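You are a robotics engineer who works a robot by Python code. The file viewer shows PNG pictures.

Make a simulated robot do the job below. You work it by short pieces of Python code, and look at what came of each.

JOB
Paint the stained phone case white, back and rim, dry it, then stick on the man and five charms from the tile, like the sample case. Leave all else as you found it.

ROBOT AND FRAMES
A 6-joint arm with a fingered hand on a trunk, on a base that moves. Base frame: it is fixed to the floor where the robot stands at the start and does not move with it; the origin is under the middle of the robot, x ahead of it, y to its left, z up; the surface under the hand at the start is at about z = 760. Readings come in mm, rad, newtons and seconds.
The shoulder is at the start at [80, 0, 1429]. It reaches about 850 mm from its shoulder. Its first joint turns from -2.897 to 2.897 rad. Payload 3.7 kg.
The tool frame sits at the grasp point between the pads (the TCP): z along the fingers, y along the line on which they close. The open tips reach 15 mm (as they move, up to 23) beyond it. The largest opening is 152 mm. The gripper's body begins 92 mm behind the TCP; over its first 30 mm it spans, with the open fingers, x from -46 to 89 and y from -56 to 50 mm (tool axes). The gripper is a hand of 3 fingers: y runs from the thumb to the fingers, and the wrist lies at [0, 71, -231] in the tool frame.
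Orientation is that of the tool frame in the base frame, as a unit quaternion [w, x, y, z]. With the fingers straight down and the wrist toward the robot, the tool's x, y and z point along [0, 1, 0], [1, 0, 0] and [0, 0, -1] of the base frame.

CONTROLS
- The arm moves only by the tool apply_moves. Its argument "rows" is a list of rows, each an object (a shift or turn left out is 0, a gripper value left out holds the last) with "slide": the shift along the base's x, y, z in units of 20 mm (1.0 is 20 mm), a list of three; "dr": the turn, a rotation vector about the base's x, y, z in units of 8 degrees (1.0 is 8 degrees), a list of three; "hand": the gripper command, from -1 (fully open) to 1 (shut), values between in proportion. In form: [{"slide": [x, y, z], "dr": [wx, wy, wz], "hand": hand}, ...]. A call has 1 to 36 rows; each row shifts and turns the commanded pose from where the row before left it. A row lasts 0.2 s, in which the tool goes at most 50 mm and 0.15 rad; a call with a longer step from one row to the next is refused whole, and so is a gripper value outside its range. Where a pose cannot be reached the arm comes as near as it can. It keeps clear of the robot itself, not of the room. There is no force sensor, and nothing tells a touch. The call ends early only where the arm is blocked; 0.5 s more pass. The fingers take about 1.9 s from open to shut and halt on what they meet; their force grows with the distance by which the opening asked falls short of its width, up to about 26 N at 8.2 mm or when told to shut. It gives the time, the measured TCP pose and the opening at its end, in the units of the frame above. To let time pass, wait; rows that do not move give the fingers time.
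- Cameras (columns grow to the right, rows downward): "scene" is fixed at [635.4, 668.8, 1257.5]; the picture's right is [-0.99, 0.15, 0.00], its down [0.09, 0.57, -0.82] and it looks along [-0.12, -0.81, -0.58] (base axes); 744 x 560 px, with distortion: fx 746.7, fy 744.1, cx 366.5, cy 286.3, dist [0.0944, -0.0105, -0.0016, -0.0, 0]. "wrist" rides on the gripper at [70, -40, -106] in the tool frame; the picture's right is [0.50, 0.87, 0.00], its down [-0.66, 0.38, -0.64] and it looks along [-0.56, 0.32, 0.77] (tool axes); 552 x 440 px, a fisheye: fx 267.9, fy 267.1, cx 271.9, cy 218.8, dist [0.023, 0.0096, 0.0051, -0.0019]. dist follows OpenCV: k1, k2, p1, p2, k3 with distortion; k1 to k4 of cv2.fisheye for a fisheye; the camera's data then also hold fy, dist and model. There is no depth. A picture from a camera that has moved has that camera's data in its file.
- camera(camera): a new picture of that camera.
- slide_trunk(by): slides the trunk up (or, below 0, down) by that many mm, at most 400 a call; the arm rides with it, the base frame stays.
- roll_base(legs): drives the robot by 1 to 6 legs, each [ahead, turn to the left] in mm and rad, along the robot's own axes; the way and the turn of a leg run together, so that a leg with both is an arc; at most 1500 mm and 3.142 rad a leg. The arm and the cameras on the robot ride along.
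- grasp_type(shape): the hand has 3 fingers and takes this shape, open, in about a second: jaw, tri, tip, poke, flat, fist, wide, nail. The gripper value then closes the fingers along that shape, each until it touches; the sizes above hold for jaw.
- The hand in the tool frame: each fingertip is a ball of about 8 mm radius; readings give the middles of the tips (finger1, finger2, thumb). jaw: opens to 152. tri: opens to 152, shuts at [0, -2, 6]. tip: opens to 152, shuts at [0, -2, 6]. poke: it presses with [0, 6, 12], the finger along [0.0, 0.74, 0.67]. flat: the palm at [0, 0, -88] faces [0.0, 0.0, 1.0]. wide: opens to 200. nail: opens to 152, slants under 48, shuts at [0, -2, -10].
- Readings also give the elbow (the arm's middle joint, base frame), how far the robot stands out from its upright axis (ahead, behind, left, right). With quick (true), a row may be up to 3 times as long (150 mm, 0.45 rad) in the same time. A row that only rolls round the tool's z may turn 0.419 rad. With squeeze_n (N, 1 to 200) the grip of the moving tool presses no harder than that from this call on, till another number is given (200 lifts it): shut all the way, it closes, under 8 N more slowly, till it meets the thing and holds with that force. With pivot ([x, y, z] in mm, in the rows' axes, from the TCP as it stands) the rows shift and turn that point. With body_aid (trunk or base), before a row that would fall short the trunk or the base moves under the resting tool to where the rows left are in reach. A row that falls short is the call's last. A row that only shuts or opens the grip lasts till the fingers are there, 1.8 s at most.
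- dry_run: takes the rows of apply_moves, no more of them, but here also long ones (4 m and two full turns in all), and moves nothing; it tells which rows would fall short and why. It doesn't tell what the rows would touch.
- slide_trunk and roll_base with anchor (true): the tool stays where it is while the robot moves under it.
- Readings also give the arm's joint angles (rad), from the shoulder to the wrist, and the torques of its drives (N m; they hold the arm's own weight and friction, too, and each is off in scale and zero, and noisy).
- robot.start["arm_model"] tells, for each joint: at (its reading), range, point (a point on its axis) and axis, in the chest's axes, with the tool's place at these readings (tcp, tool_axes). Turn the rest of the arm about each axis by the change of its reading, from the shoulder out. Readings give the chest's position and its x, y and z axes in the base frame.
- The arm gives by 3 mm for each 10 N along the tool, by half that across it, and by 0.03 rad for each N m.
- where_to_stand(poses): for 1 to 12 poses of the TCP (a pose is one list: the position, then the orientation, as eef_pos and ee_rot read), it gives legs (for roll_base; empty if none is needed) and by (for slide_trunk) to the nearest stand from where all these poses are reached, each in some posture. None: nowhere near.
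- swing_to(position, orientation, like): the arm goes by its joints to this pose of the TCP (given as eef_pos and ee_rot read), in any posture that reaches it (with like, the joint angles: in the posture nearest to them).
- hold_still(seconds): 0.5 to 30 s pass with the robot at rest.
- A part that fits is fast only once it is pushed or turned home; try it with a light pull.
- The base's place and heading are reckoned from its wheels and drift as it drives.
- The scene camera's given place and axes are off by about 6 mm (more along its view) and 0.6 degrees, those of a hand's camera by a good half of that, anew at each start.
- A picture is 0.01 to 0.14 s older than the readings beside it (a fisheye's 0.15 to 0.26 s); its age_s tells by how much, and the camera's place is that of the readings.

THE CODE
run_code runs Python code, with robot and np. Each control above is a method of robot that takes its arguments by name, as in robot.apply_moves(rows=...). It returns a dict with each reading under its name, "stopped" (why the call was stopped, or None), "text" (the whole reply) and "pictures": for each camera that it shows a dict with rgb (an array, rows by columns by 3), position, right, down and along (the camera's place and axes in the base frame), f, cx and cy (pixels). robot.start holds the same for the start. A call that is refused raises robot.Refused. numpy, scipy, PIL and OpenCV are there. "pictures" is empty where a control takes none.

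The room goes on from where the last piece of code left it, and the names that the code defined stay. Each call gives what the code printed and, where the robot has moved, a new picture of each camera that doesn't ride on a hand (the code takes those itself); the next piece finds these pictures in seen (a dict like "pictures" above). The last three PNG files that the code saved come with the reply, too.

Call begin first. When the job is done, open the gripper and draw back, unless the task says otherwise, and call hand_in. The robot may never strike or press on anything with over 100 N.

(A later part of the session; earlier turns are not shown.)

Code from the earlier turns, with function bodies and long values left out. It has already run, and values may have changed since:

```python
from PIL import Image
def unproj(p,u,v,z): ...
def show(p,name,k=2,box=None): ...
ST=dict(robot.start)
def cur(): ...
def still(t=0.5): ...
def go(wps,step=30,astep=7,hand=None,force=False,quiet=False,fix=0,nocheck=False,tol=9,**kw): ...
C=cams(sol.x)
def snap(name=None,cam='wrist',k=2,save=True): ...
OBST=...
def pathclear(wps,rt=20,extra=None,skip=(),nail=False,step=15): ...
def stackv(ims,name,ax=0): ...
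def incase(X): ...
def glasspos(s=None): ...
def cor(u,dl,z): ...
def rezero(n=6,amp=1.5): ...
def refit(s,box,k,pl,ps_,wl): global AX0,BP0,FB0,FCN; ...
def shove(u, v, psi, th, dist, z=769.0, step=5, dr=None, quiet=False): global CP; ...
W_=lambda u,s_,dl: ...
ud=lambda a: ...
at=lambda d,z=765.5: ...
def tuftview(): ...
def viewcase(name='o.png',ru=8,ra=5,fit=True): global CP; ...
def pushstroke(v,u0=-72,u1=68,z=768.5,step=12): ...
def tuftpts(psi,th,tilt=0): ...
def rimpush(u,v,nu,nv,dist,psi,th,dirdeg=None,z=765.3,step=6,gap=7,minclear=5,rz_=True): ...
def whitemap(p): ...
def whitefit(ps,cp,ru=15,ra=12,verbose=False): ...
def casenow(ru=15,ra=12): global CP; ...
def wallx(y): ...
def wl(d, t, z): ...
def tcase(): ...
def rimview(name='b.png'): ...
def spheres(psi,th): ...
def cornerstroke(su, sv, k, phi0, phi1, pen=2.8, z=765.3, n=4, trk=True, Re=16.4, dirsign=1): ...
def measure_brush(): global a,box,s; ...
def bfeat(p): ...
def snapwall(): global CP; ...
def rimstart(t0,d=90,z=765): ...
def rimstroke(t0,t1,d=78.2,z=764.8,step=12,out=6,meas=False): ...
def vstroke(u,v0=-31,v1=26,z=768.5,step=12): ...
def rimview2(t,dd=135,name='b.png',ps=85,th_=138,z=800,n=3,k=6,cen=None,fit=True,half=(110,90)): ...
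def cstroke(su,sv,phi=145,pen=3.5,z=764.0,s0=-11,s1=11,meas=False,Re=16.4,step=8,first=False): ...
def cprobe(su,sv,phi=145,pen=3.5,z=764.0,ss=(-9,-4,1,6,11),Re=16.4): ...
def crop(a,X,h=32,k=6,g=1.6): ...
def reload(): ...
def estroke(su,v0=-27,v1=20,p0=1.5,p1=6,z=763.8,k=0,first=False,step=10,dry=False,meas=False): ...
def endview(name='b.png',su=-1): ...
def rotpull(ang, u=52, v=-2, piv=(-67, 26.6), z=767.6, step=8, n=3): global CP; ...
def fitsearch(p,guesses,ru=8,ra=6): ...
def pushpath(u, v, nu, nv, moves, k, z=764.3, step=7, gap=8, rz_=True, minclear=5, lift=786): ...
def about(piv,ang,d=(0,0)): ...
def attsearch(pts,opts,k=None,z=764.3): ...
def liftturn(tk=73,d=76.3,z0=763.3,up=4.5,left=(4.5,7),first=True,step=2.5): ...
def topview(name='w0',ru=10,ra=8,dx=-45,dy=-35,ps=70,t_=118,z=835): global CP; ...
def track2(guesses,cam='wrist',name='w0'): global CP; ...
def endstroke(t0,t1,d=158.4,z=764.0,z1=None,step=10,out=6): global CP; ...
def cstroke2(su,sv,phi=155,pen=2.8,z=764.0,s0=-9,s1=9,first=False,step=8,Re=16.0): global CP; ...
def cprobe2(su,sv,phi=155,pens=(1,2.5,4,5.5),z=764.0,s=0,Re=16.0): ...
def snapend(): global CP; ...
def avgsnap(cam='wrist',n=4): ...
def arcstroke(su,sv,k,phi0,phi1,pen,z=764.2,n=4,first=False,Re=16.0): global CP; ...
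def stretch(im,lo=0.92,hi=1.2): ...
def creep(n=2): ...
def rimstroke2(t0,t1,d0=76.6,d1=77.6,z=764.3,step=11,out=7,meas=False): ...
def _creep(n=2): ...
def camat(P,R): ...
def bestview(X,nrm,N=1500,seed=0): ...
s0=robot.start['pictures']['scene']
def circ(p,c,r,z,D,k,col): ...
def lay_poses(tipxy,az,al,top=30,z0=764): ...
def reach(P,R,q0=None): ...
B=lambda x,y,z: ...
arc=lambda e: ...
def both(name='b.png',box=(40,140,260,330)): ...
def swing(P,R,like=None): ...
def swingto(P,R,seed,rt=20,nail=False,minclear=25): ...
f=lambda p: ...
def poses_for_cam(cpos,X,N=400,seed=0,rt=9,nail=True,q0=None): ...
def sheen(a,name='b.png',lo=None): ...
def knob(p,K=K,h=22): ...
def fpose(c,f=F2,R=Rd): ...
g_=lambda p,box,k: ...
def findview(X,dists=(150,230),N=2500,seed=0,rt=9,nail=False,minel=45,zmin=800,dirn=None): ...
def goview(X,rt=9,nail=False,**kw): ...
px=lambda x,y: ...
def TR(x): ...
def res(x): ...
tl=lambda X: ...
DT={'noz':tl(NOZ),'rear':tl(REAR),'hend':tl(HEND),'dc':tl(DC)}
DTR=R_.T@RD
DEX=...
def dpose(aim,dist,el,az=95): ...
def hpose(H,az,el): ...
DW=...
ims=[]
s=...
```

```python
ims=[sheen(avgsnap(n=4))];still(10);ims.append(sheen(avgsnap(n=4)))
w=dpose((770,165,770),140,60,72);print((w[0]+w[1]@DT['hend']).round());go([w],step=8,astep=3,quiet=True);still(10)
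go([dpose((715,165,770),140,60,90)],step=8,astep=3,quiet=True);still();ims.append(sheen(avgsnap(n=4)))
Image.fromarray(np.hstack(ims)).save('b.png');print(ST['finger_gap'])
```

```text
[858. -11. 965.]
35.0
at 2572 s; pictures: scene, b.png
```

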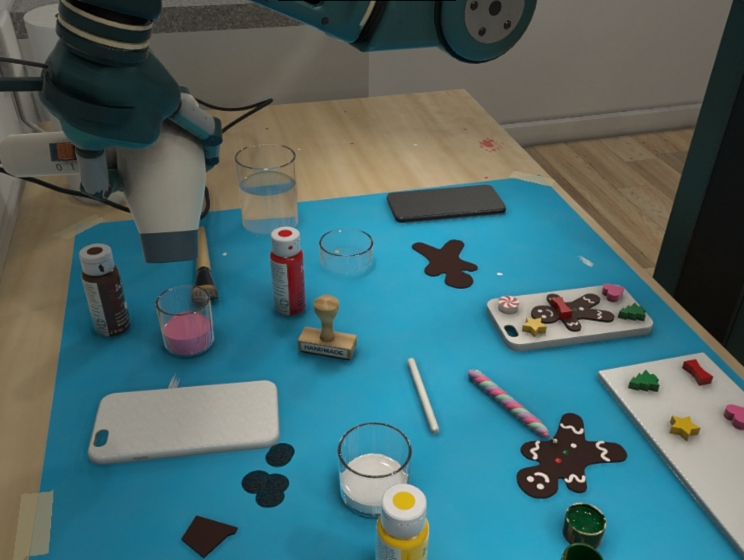

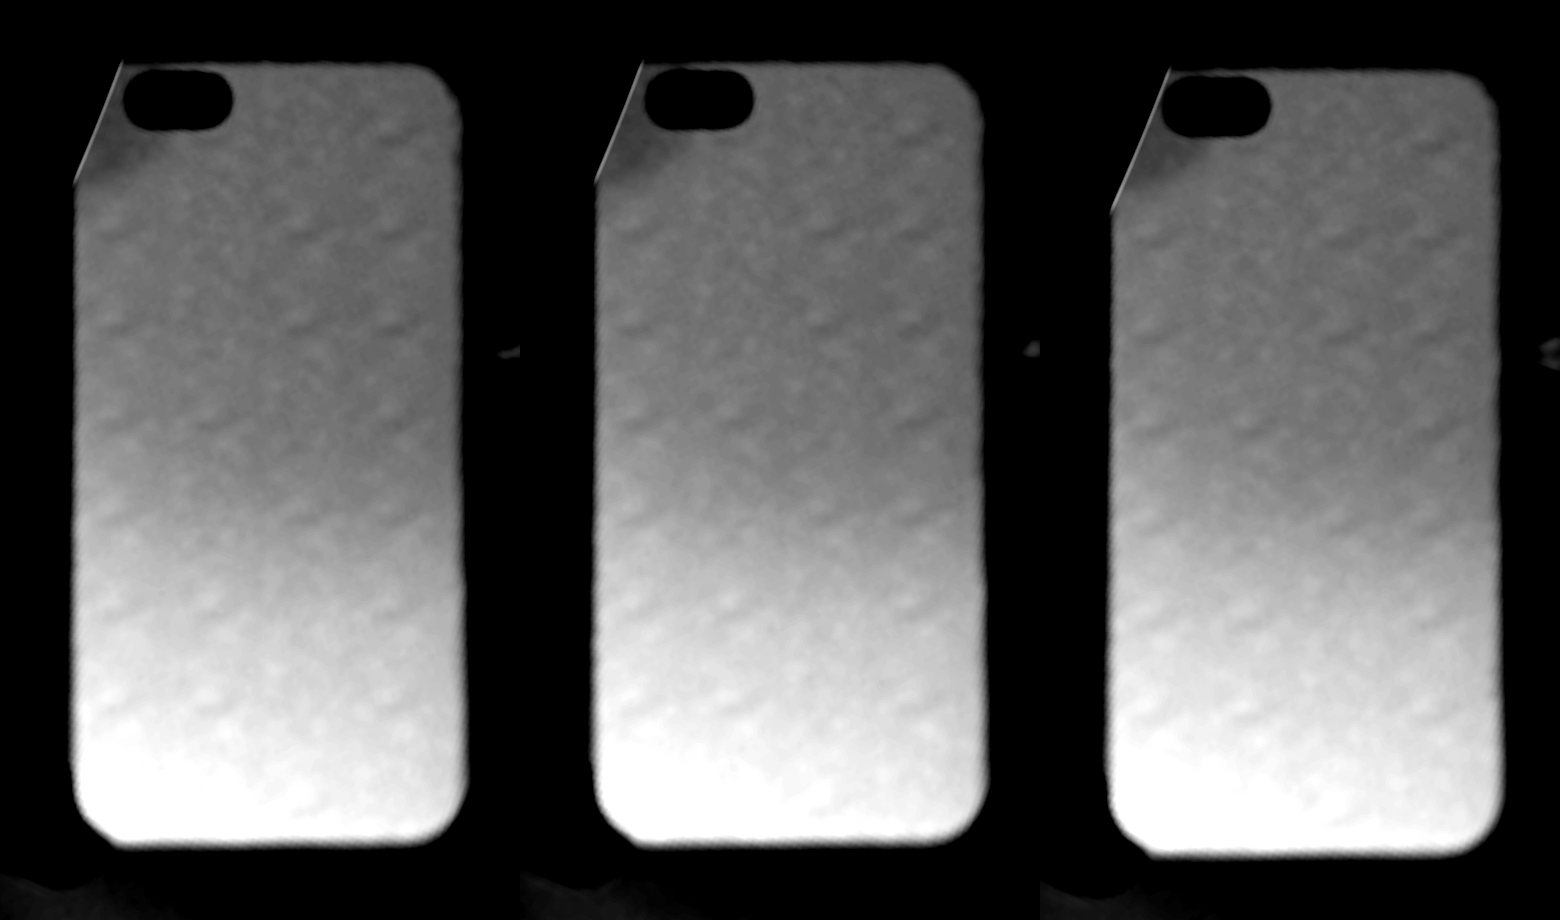

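```python
import inspect
print(cur())
print(DT, DTR, DEX)
print(OBST)
print(DW)
```

```text
(array([743.3,  28.7, 954.1]), array([[ 0.87, -0.5 ,  0.03],
       [-0.39, -0.72, -0.57],
       [ 0.31,  0.49, -0.82]]))
{'noz': array([-66.79, -65.49,  12.6 ]), 'rear': array([ -0.62,  48.77, -48.83]), 'hend': array([102.89, -46.1 ,  -3.74]), 'dc': array([-21.81,  12.61, -29.34])} [[-0.37 -0.91 -0.19]
 [-0.83  0.42 -0.38]
 [ 0.42  0.01 -0.91]] [[-10.49  32.25 -39.89  42.  ]
 [-30.86  -3.1  -20.9   40.  ]
 [-48.96 -34.52  -4.03  32.  ]
 [-60.28 -54.16   6.52  25.  ]
 [ 34.31 -13.81 -17.82  20.  ]
 [ 59.25 -25.55 -12.7   20.  ]
 [ 84.19 -37.29  -7.58  20.  ]
 [102.89 -46.1   -3.74  20.  ]]
{'brown': (799, 10, 19, 858), 'red': (614, 1, 19, 858), 'yellow': (557, 352, 19, 858), 'green': (456, 407, 19, 856), 'pinkb': (352, 432, 24, 860), 'water': (628, -188, 37, 855), 'pinkg': (719.5, 49, 27, 816), 'dish': (542, -80, 30, 790), 'stamp': (581, 79, 15, 822), 'whiteg': (562, 264, 29, 811), 'towel': (884, -365, 60, 1020), 'whiteb': (578, 662, 19, 858), 'cap': (405, 328, 17, 782), 'socket': (790, -510, 65, 820), 'wall': (np.float64(5901.621993079852), np.float64(627.0629009889008), 5000, 2000), 'stampb': (581, 79, 36, 783), 'brush': (712, -95, 12, 777)}
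[(array([ 420.22, -372.39,  953.29]), array([[-0.41, -0.91,  0.  ],
       [-0.91,  0.41, -0.03],
       [ 0.02, -0.01, -1.  ]])), (array([ 580.67, -339.07, 1003.29]), array([[-0.25, -0.97,  0.01],
       [-0.97,  0.25, -0.03],
       [ 0.02, -0.01, -1.  ]])), (array([ 665.6 , -277.63, 1033.29]), array([[ 0.19, -0.98,  0.02],
       [-0.98, -0.19, -0.02],
       [ 0.02, -0.01, -1.  ]])), (array([ 728.04, -172.21, 1043.29]), array([[ 0.65, -0.76,  0.02],
       [-0.76, -0.65, -0.01],
       [ 0.02, -0.01, -1.  ]])), (array([ 754.03,  -61.54, 1021.65]), array([[ 0.83, -0.56,  0.01],
       [-0.55, -0.82, -0.18],
       [ 0.11,  0.14, -0.98]])), (array([761.29,   0.85, 965.69]), array([[ 0.92, -0.39,  0.09],
       [-0.3 , -0.82, -0.49],
       [ 0.26,  0.43, -0.87]]))]
at 2572 s; pictures: none, as the robot has not moved
```

```python
OBST['towel']=(840,-315,60,1020)
p=snap('scene'); show(p['rgb'],'a.png') if False else None
for aim,az in [((660,160,770),110),((660,160,770),100),((660,160,770),90),((715,190,770),90),((715,135,770),90),((690,165,770),100),((750,165,770),80)]:
    P,R=dpose(aim,140,60,az)
    print(aim,az,np.round(P),'hend',np.round(P+R@DT['hend']),pathclear([(P,R)],30,DEX)[:2])
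from PIL import Image
Image.fromarray(p['rgb']).resize((1488,1120),Image.LANCZOS).save('a.png')
```

```text
(660, 160, 770) 110 [731.  41. 954.] hend [838.  75. 965.] ((np.float64(63.8), 'pinkg', 25, array([739.,  32., 954.])), np.float64(0.0))
(660, 160, 770) 100 [709.  31. 954.] hend [820.  46. 965.] ((np.float64(64.0), 'pinkg', 25, array([730.,  30., 954.])), np.float64(0.0))
(660, 160, 770) 90 [686.  24. 954.] hend [798.  20. 965.] ((np.float64(61.0), 'red', 24, array([686.,  24., 954.])), np.float64(0.0))
(715, 190, 770) 90 [741.  54. 954.] hend [853.  50. 965.] ((np.float64(61.4), 'wall', 29, array([741.,  54., 954.])), np.float64(0.0))
(715, 135, 770) 90 [741.  -1. 954.] hend [853.  -5. 965.] ((np.float64(62.7), 'pinkg', 25, array([741.,  14., 954.])), np.float64(0.0))
(690, 165, 770) 100 [739.  36. 954.] hend [850.  51. 965.] ((np.float64(63.7), 'pinkg', 25, array([740.,  31., 954.])), np.float64(0.0))
(750, 165, 770) 80 [752.  27. 954.] hend [862.   3. 965.] ((np.float64(58.5), 'wall', 29, array([752.,  27., 954.])), np.float64(0.0))
at 2572 s; pictures: scene.png, a.png
```

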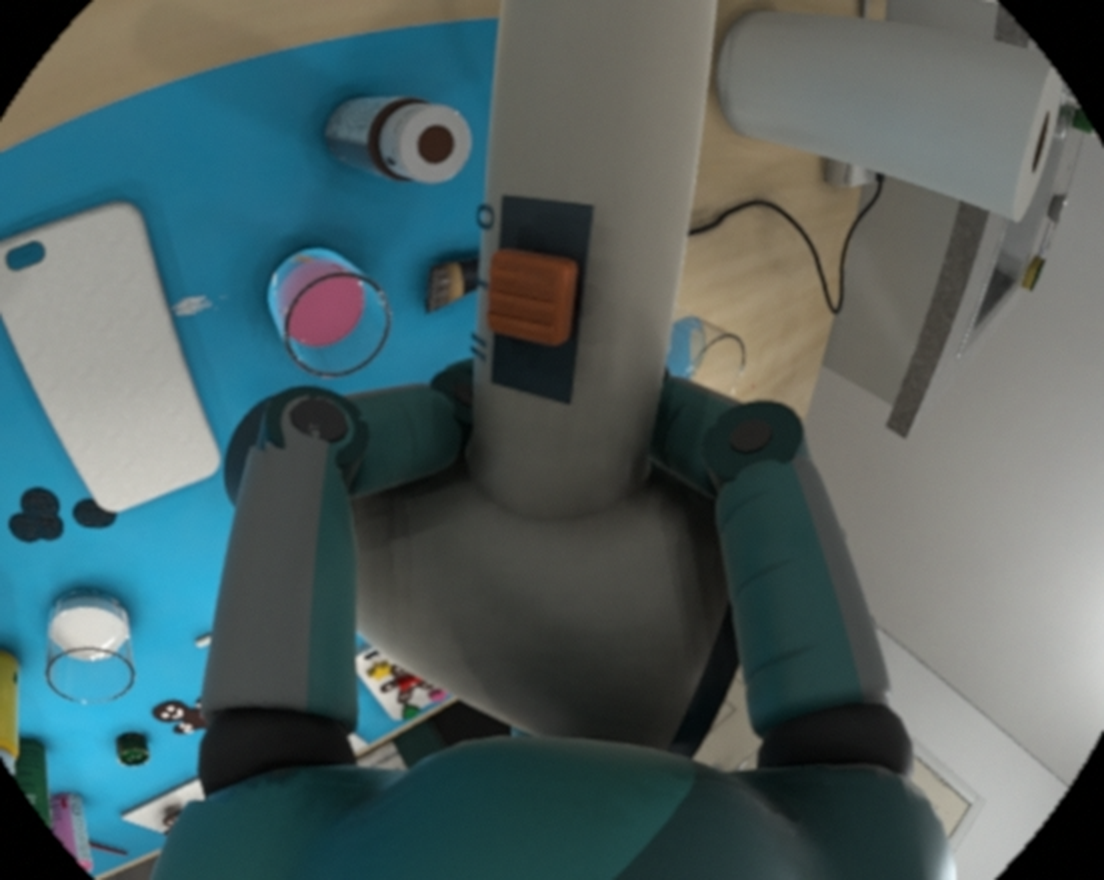

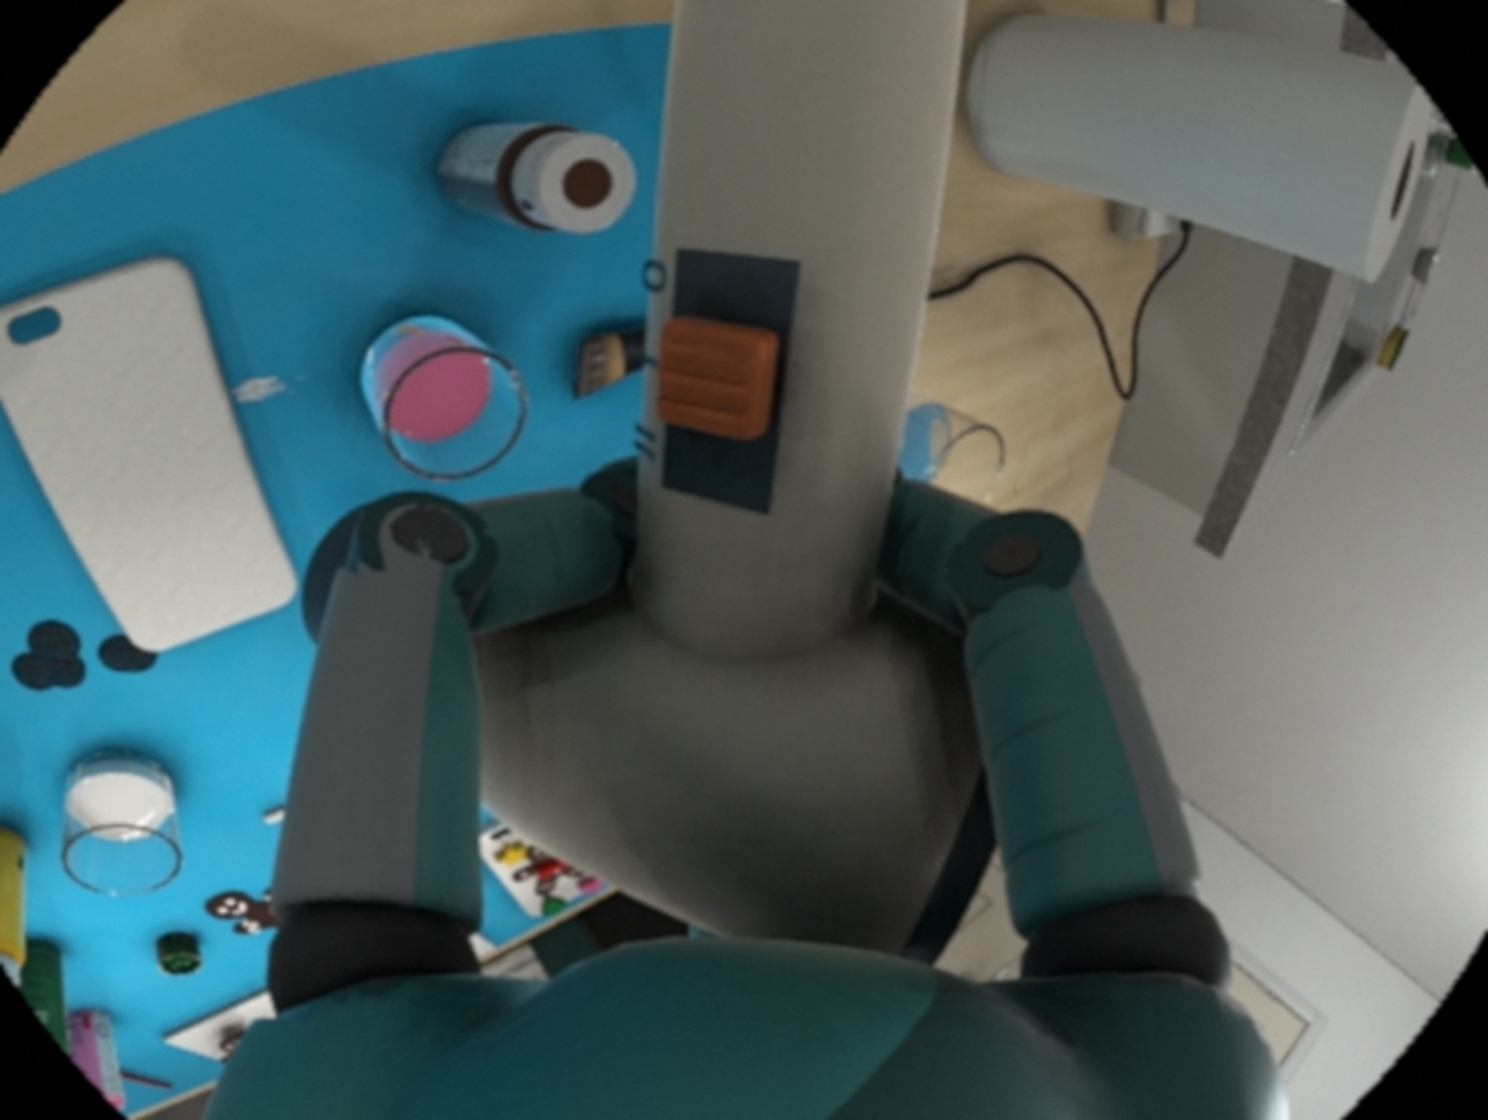

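```python
SW=[((680,160,770),100),((655,160,770),106),((665,190,770),102),((715,192,770),90),((765,188,770),75),((770,140,770),72),((715,135,770),90),((660,135,770),106),((715,165,770),90)]
for aim,az in SW:
    P,R=dpose(aim,140,60,az)
    print(aim,az,np.round(P),'hend',np.round(P+R@DT['hend']),pathclear([(P,R)],30,DEX)[:2])
for aim,az in SW[:3]:
    P,R=dpose(aim,140,60,az)
    go([(P,R)],step=8,astep=3);still(5)
a,s=both('b.png',box=(40,100,400,400))
```

```text
(680, 160, 770) 100 [729.  31. 954.] hend [840.  46. 965.] ((np.float64(63.6), 'pinkg', 25, array([737.,  30., 954.])), np.float64(0.0))
(655, 160, 770) 106 [717.  37. 954.] hend [826.  63. 965.] ((np.float64(63.9), 'pinkg', 25, array([735.,  31., 954.])), np.float64(0.0))
(665, 190, 770) 102 [719.  62. 954.] hend [829.  82. 965.] ((np.float64(65.8), 'pinkg', 25, array([734.,  40., 954.])), np.float64(0.0))
(715, 192, 770) 90 [741.  56. 954.] hend [853.  52. 965.] ((np.float64(61.2), 'wall', 29, array([741.,  56., 954.])), np.float64(0.0))
(765, 188, 770) 75 [755.  50. 954.] hend [862.  17. 965.] ((np.float64(54.1), 'wall', 5, array([755.,  50., 954.])), np.float64(0.0))
(770, 140, 770) 72 [753.   3. 954.] hend [858. -36. 965.] ((np.float64(49.2), 'brown', 25, array([753.,   3., 954.])), np.float64(0.0))
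(715, 135, 770) 90 [741.  -1. 954.] hend [853.  -5. 965.] ((np.float64(62.7), 'pinkg', 25, array([741.,  14., 954.])), np.float64(0.0))
(660, 135, 770) 106 [722.  12. 954.] hend [831.  38. 965.] ((np.float64(59.4), 'red', 25, array([722.,  12., 954.])), np.float64(0.0))
(715, 165, 770) 90 [741.  29. 954.] hend [853.  25. 965.] ((np.float64(63.5), 'pinkg', 25, array([741.,  29., 954.])), np.float64(0.0))
t 2573.7 at [730.4  31.7 954.9] err [1.26 1.   1.24] aerr [ 0.04 -0.03 -0.05] gap 35.0 q [-0.25  0.42  0.    1.66 -0.   -1.73  2.04]
t 2579.6 at [718.5  36.3 954.2] err [ 1.11 -0.24  0.54] aerr [ 0.22 -0.36 -0.1 ] gap 34.7 q [-0.26  0.37  0.    1.74  0.03 -1.76  1.96]
t 2586.0 at [719.8  61.7 953.2] err [ 1.17 -0.79 -0.46] aerr [ 0.29 -0.47  0.3 ] gap 34.7 q [-0.33  0.41  0.    1.68 -0.01 -1.74  2.07]
at 2592 s; pictures: scene
```

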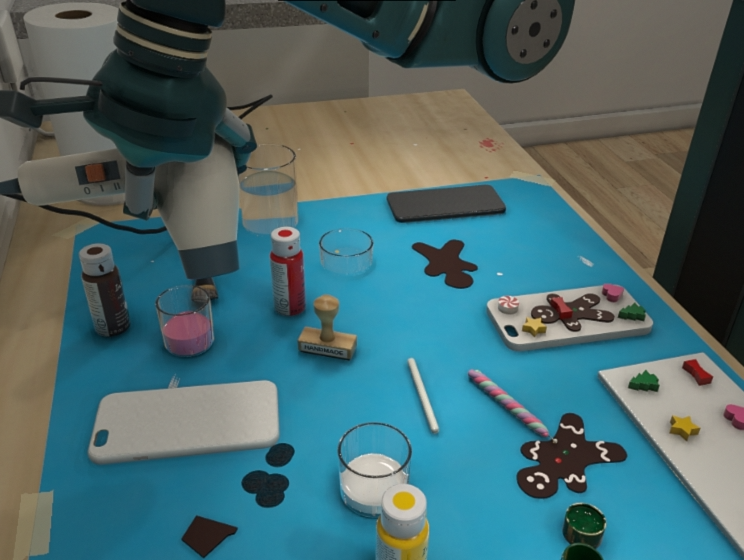

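```python
for aim,az in SW[3:]:
    P,R=dpose(aim,140,60,az)
    go([(P,R)],step=8,astep=3);still(6)
a,s=both('b.png',box=(0,100,400,480))
```

```text
t 2593.0 at [742.1  55.6 952.9] err [ 1.16 -0.53 -0.76] aerr [ 0.3  -0.31 -0.02] gap 34.7 q [-0.31  0.51  0.    1.49 -0.07 -1.66  2.25]
t 2600.5 at [756.1  48.8 954.4] err [ 1.21 -1.24  0.74] aerr [-0.02 -0.67 -0.01] gap 34.7 q [-0.29  0.62  0.    1.3  -0.16 -1.6   2.48]
t 2608.2 at [753.4   1.1 954. ] err [ 0.71 -1.66  0.34] aerr [ 0.06 -0.59 -0.12] gap 34.7 q [-0.2   0.59  0.    1.35 -0.14 -1.62  2.44]
t 2616.1 at [742.2  -2.7 955.4] err [ 1.26 -1.83  1.74] aerr [-0.11 -0.45 -0.01] gap 34.6 q [-0.19  0.47  0.    1.56 -0.04 -1.69  2.14]
t 2623.8 at [723.3  12.  953.7] err [0.91 0.46 0.04] aerr [ 0.24 -0.4  -0.21] gap 34.5 q [-0.2   0.37  0.    1.75  0.05 -1.77  1.9 ]
t 2631.5 at [742.3  29.6 955.2] err [1.36 0.47 1.54] aerr [-0.14 -0.56  0.02] gap 34.2 q [-0.25  0.49  0.    1.53 -0.06 -1.68  2.2 ]
at 2638 s; pictures: scene, b.png
```

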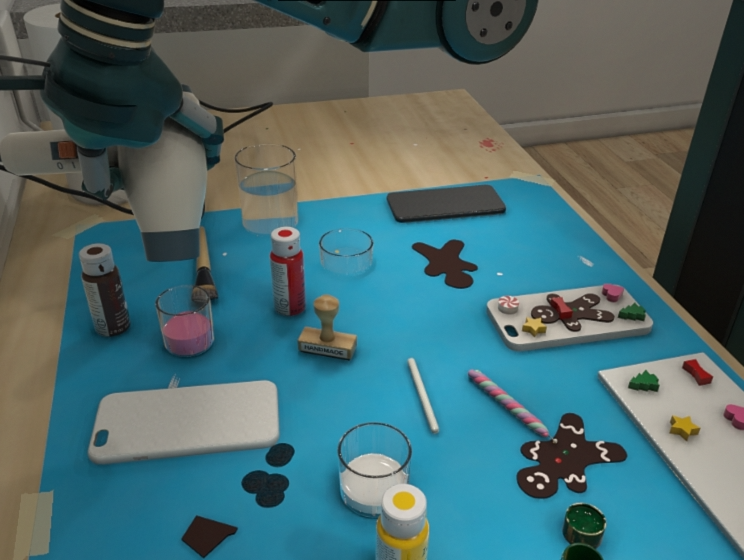

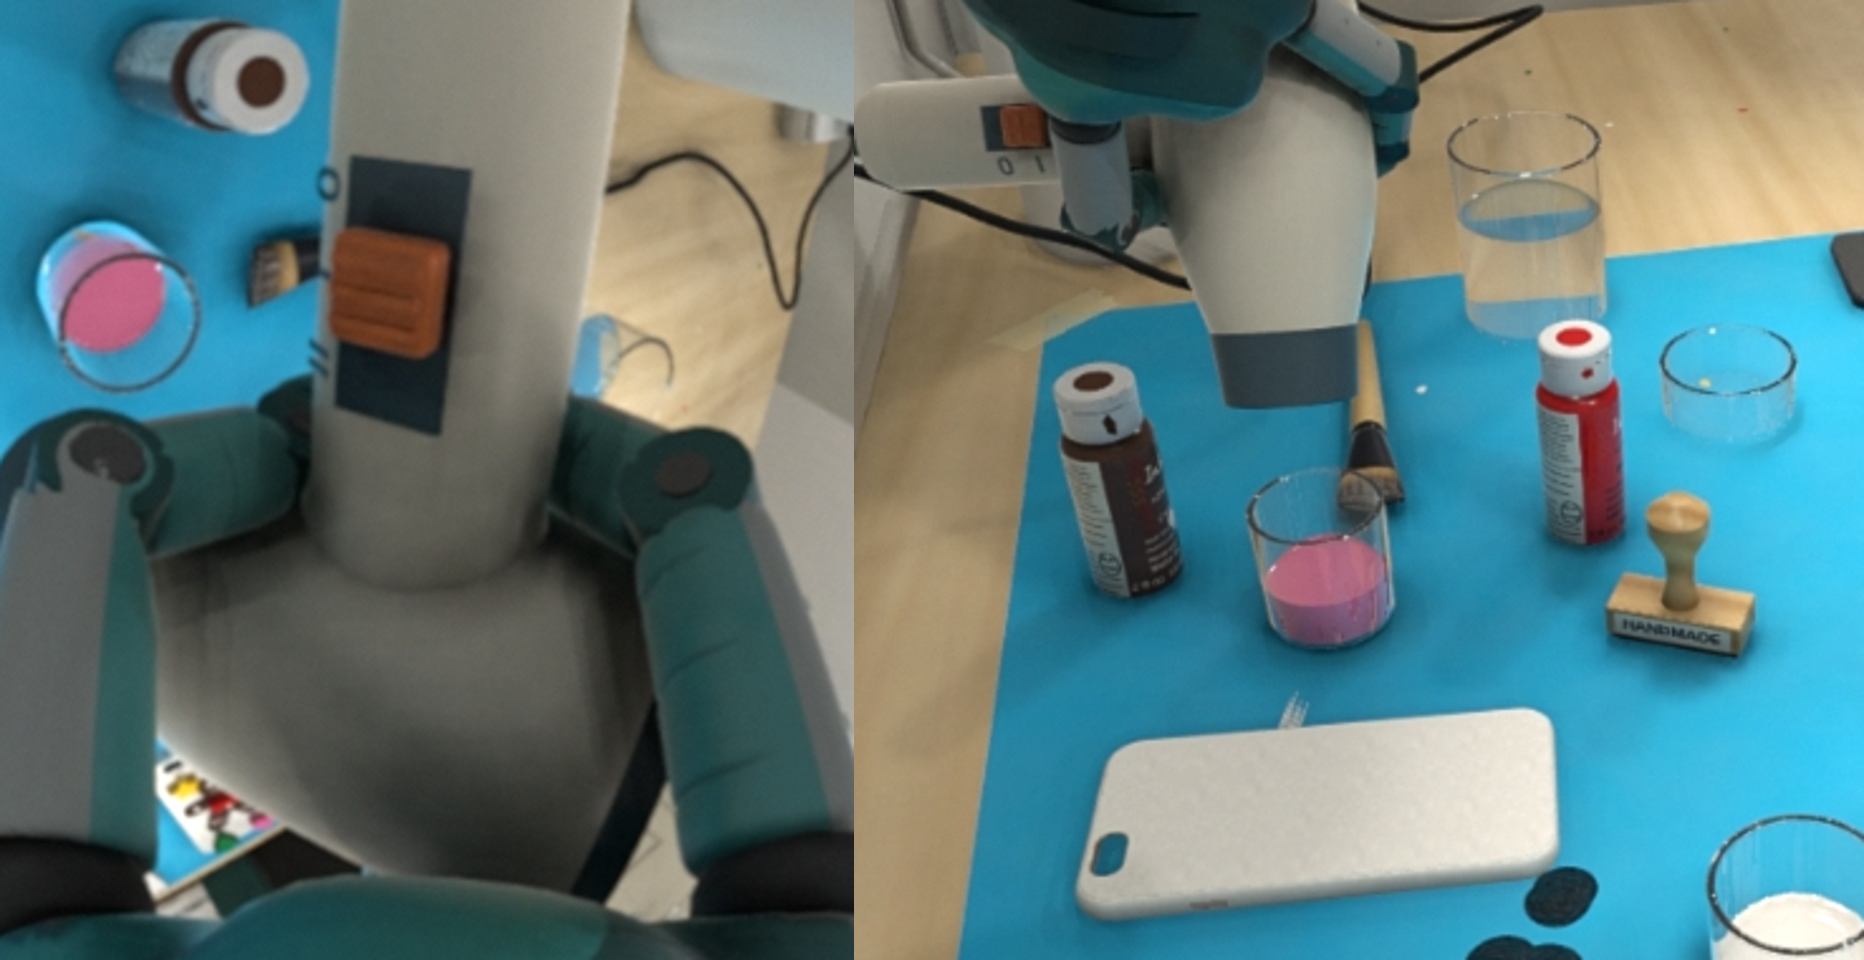

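```python
for el in (75,85,95):
  for aim,az in [((715,200,770),90),((660,200,770),95),((775,200,770),85)]:
    P,R=dpose(aim,140,el,az)
    print(el,aim,az,np.round(P),'hend',np.round(P+R@DT['hend']),np.round(R[:,2],2),pathclear([(P,R)],30,DEX))
```

```text
75 (715, 200, 770) 90 [741. 116. 983.] hend [853. 115. 995.] [ 0.03 -0.77 -0.64] ((np.float64(54.4), 'wall', 29, array([741., 116., 983.])), np.float64(0.0), array([-0.53,  0.67,  0.  ,  1.21, -0.37, -1.68,  2.37]))
75 (660, 200, 770) 95 [693. 119. 983.] hend [805. 127. 995.] [ 0.09 -0.76 -0.64] ((np.float64(67.2), 'pinkg', 25, array([735.,  40., 957.])), np.float64(0.0), array([-0.6 ,  0.51,  0.  ,  1.51, -0.37, -1.8 ,  2.3 ]))
75 (775, 200, 770) 85 [794. 114. 983.] hend [905. 103. 995.] [-0.04 -0.77 -0.64] ((np.float64(3.8), 'wall', 29, array([794., 114., 983.])), np.float64(0.0), array([-0.47,  0.92,  0.  ,  0.7 , -0.38, -1.45,  2.49]))
85 (715, 200, 770) 90 [741. 154. 994.] hend [ 853.  155. 1006.] [ 0.03 -0.87 -0.5 ] ((np.float64(50.5), 'wall', 29, array([741., 154., 994.])), np.float64(0.0), array([-0.64,  0.82,  0.  ,  0.85, -0.53, -1.61,  2.49]))
85 (660, 200, 770) 95 [690. 157. 994.] hend [ 801.  167. 1006.] [ 0.1  -0.86 -0.5 ] ((np.float64(67.1), 'pinkg', 25, array([736.,  42., 958.])), np.float64(0.0), array([-0.72,  0.61,  0.  ,  1.26, -0.54, -1.78,  2.38]))
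85 (775, 200, 770) 85 [797. 152. 994.] hend [ 909.  143. 1006.] [-0.05 -0.87 -0.5 ] ((np.float64(-3.7), 'wall', 29, array([797., 152., 994.])), np.float64(17.1), array([-0.57,  1.12,  0.  ,  0.24, -0.53, -1.29,  2.66]))
95 (715, 200, 770) 90 [741. 194. 998.] hend [ 853.  197. 1010.] [ 0.03 -0.94 -0.34] ((np.float64(46.8), 'wall', 29, array([741., 194., 998.])), np.float64(13.7), array([-0.74,  1.07,  0.  ,  0.24, -0.65, -1.41,  2.71]))
95 (660, 200, 770) 95 [686. 196. 998.] hend [ 798.  209. 1010.] [ 0.11 -0.93 -0.34] ((np.float64(66.3), 'pinkg', 25, array([737.,  42., 957.])), np.float64(0.0), array([-0.82,  0.78,  0.  ,  0.83, -0.66, -1.7 ,  2.53]))
95 (775, 200, 770) 85 [800. 192. 998.] hend [ 912.  185. 1010.] [-0.06 -0.94 -0.34] ((np.float64(-11.1), 'wall', 29, array([800., 192., 998.])), np.float64(48.9), array([-0.66,  1.11,  0.  ,  0.24, -0.63, -1.32,  2.67]))
at 2638 s; pictures: none, as the robot has not moved
```

```python
P,R=dpose((705,200,770),140,75,92)
go([(P,R)],step=6,astep=2);still(6)
s=snap(cam='scene');a=snap()
stackv([np.array(Image.fromarray(s['rgb']).crop((0,0,440,520)).resize((880,1040),Image.BICUBIC)),np.array(Image.fromarray(np.clip(a['rgb']*1.3,0,255).astype(np.uint8)).resize((1305,1040),Image.BICUBIC))],'b.png',1)
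```

```text
t 2641.8 at [735.5 117.4 981.6] err [ 1.65  0.15 -0.97] aerr [ 0.23 -0.82 -0.1 ] gap 34.4 q [-0.54  0.62  0.    1.29 -0.37 -1.7   2.34]
at 2648 s; pictures: scene, b.png
```

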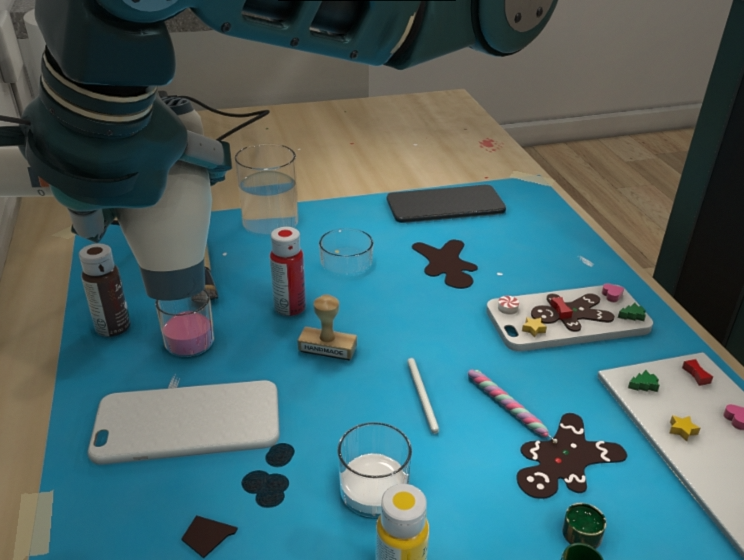

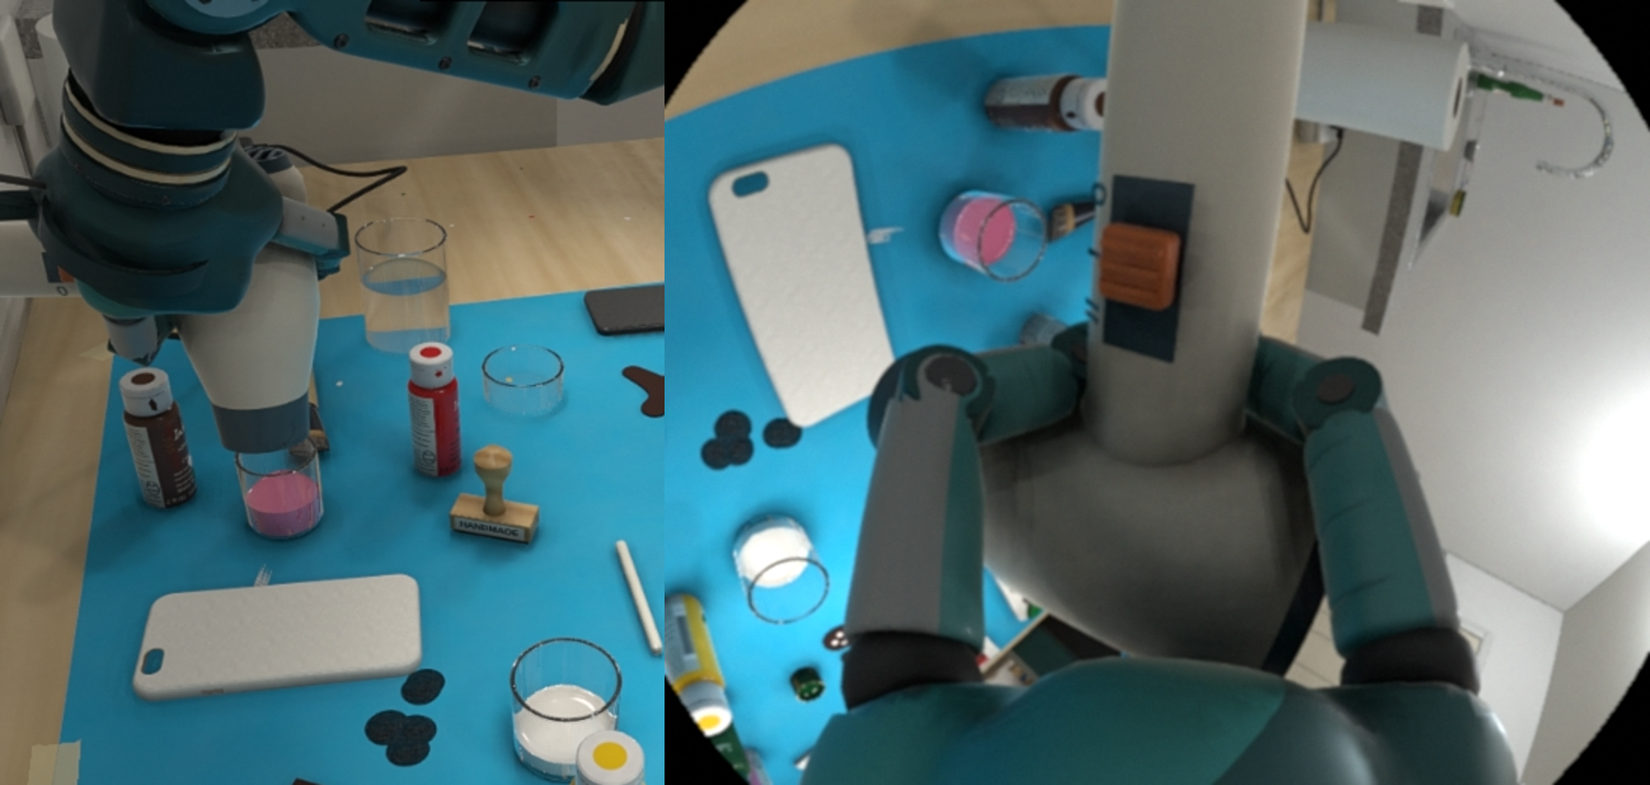

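```python
L=[((700,207,770),140,86,90),((650,205,770),140,86,95),((635,170,770),140,84,100),((700,200,770),140,82,88),((745,200,770),140,78,72),((780,185,770),140,68,62)]
for aim,d,el,az in L:
    P,R=dpose(aim,d,el,az)
    print(el,aim,az,np.round(P),'hend',np.round(P+R@DT['hend']),np.round(R[:,2],2),pathclear([(P,R)],30,DEX))
for aim,d,el,az in L[:3]:
    P,R=dpose(aim,d,el,az)
    go([(P,R)],step=6,astep=2);still(7)
s=snap(cam='scene');a=snap()
stackv([np.array(Image.fromarray(s['rgb']).crop((0,0,440,520)).resize((880,1040),Image.BICUBIC)),np.array(Image.fromarray(np.clip(a['rgb']*1.3,0,255).astype(np.uint8)).resize((1305,1040),Image.BICUBIC))],'b.png',1)
```

```text
86 (700, 207, 770) 90 [726. 165. 995.] hend [ 838.  166. 1007.] [ 0.03 -0.87 -0.48] ((np.float64(61.8), 'wall', 29, array([732., 129., 986.])), np.float64(0.0), array([-0.68,  0.8 ,  0.  ,  0.88, -0.54, -1.65,  2.51]))
86 (650, 205, 770) 95 [679. 166. 995.] hend [ 791.  177. 1007.] [ 0.1  -0.87 -0.48] ((np.float64(70.8), 'wall', 29, array([723., 127., 985.])), np.float64(0.0), array([-0.76,  0.61,  0.  ,  1.25, -0.56, -1.8 ,  2.41]))
84 (635, 170, 770) 100 [669. 126. 993.] hend [ 779.  146. 1005.] [ 0.17 -0.84 -0.51] ((np.float64(73.5), 'wall', 29, array([721., 119., 985.])), np.float64(0.0), array([-0.71,  0.45,  0.  ,  1.55, -0.52, -1.84,  2.24]))
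82 (700, 200, 770) 88 [724. 142. 991.] hend [ 836.  138. 1003.] [-0.   -0.84 -0.54] ((np.float64(65.0), 'wall', 29, array([729., 130., 987.])), np.float64(0.0), array([-0.63,  0.73,  0.  ,  1.06, -0.49, -1.7 ,  2.47]))
78 (745, 200, 770) 72 [747. 123. 987.] hend [854.  88. 999.] [-0.22 -0.77 -0.6 ] ((np.float64(43.2), 'wall', 5, array([747., 123., 987.])), np.float64(0.0), array([-0.52,  0.92,  0.  ,  0.68, -0.44, -1.57,  2.73]))
68 (780, 185, 770) 62 [752.  77. 971.] hend [849.  21. 983.] [-0.3  -0.61 -0.73] ((np.float64(43.5), 'wall', 5, array([752.,  77., 971.])), np.float64(0.0), array([-0.37,  0.81,  0.  ,  0.95, -0.33, -1.61,  2.76]))
t 2650.2 at [726.8 164.4 993.4] err [ 0.86 -0.99 -1.24] aerr [ 0.07 -0.49  0.31] gap 34.4 q [-0.68  0.79  0.    0.89 -0.55 -1.65  2.51]
t 2659.3 at [681.6 166.8 995.7] err [2.13 0.99 1.06] aerr [ 0.01 -0.47  0.04] gap 34.6 q [-0.76  0.61  0.    1.26 -0.56 -1.79  2.41]
t 2668.2 at [669.9 124.8 993.2] err [ 0.77 -1.03  0.15] aerr [-0.2  -0.65 -0.09] gap 34.5 q [-0.71  0.45  0.    1.54 -0.53 -1.83  2.24]
at 2675 s; pictures: scene, b.png
```

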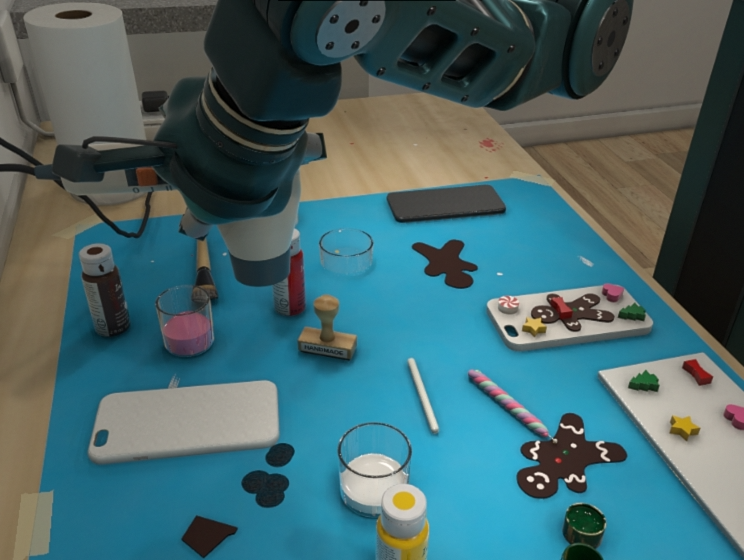

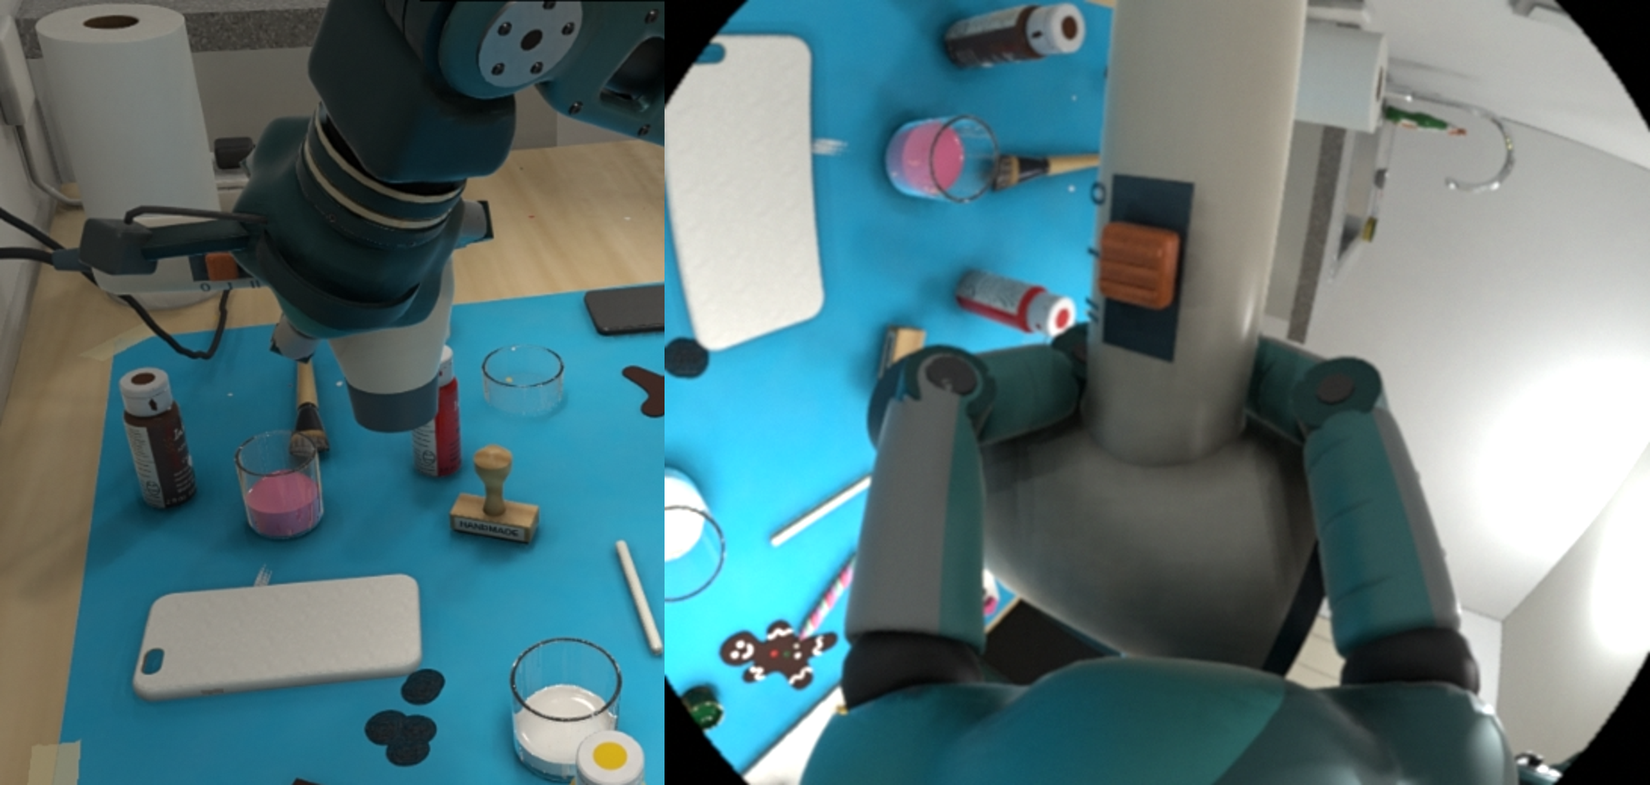

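```python
s=avgsnap('scene',3)
A=np.array(Image.fromarray(s0['rgb']).crop((380,160,744,560)).resize((819,900),Image.BICUBIC));B=np.array(Image.fromarray(s['rgb']).crop((380,160,744,560)).resize((819,900),Image.BICUBIC))
stackv([A,B],'b.png',1)
```

```text
at 2675 s; pictures: b.png
```

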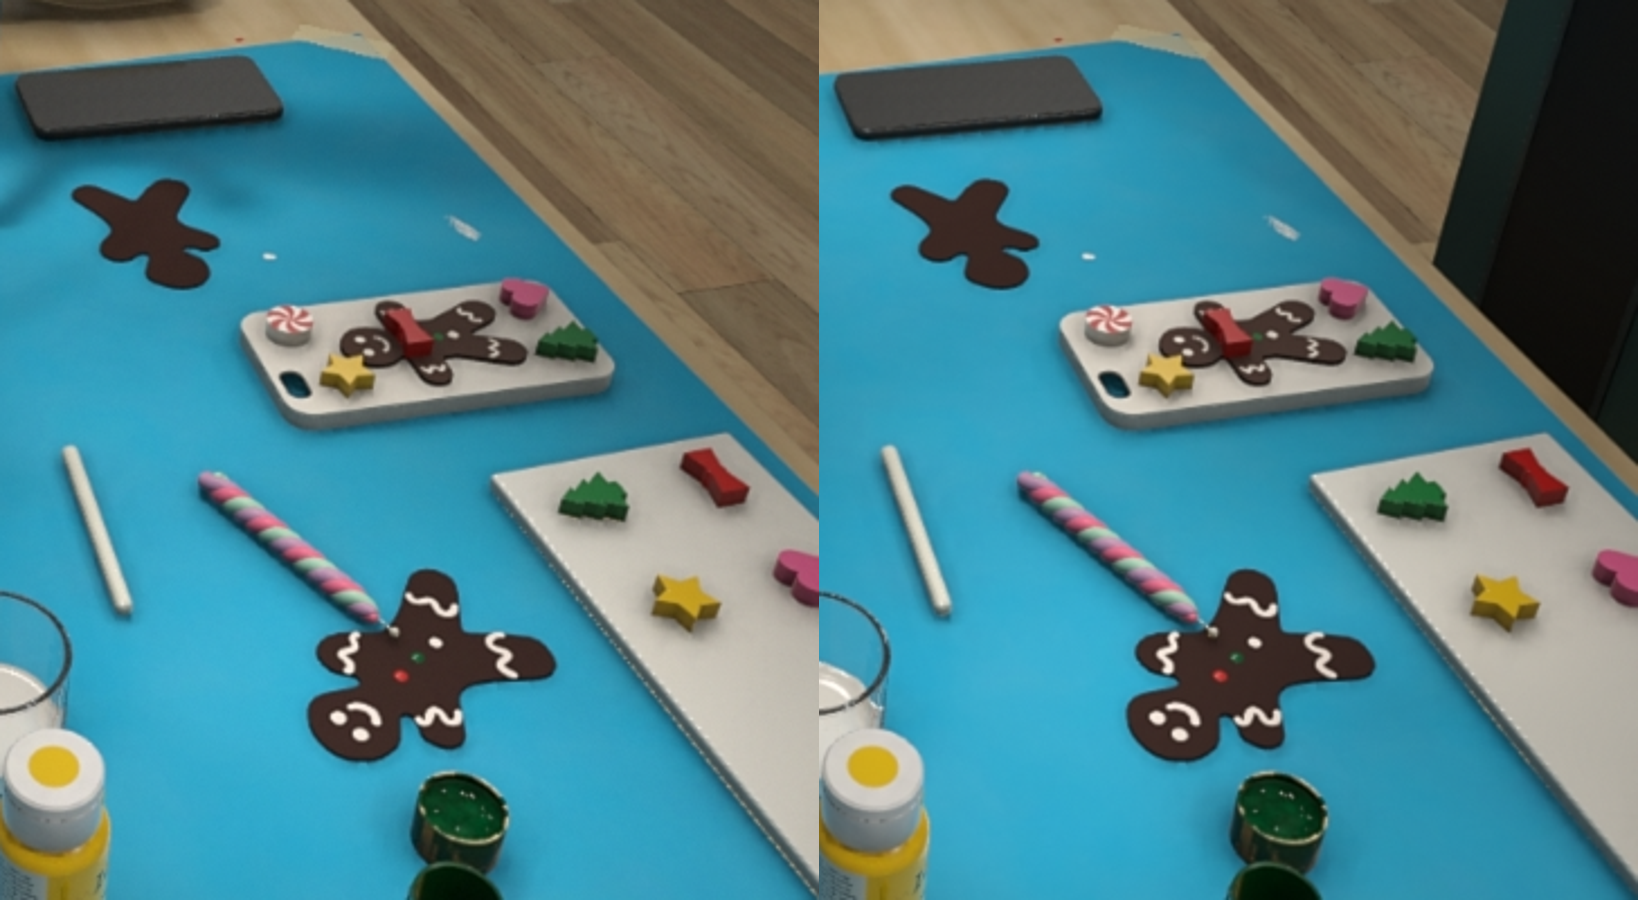

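```python
for aim,d,el,az in L[3:]:
    P,R=dpose(aim,d,el,az)
    go([(P,R)],step=6,astep=2,quiet=True);still(8)
for aim,az in [((785,150,770),66),((760,130,770),76),((715,128,770),90),((670,128,770),104),((640,150,770),110),((680,165,770),100),((715,165,770),90),((750,165,770),80),((715,165,770),90)]:
    P,R=dpose(aim,140,60,az)
    pc=pathclear([(P,R)],30,DEX);print(aim,pc[:2])
    assert pc[0][0]>35
    go([(P,R)],step=6,astep=2,quiet=True);still(6)
print(ST['t'],ST['finger_gap'])
s=snap(cam='scene');a=snap()
stackv([np.array(Image.fromarray(s['rgb']).crop((0,0,440,520)).resize((880,1040),Image.BICUBIC)),np.array(Image.fromarray(np.clip(a['rgb']*1.3,0,255).astype(np.uint8)).resize((1305,1040),Image.BICUBIC))],'b.png',1)
```

```text
(785, 150, 770) ((np.float64(45.9), 'wall', 5, array([752.,  64., 967.])), np.float64(0.0))
(760, 130, 770) ((np.float64(45.9), 'brown', 25, array([752.,  -8., 954.])), np.float64(0.0))
(715, 128, 770) ((np.float64(51.1), 'brown', 25, array([749.,  -8., 954.])), np.float64(0.0))
(670, 128, 770) ((np.float64(60.3), 'red', 25, array([728.,   2., 954.])), np.float64(0.0))
(640, 150, 770) ((np.float64(59.7), 'red', 25, array([722.,  12., 954.])), np.float64(0.0))
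(680, 165, 770) ((np.float64(65.1), 'pinkg', 25, array([729.,  36., 954.])), np.float64(0.0))
(715, 165, 770) ((np.float64(63.5), 'pinkg', 25, array([741.,  29., 954.])), np.float64(0.0))
(750, 165, 770) ((np.float64(58.5), 'wall', 29, array([752.,  27., 954.])), np.float64(0.0))
(715, 165, 770) ((np.float64(60.0), 'wall', 29, array([748.,  27., 954.])), np.float64(0.0))
2777.1 33.3
at 2777 s; pictures: scene, b.png
```

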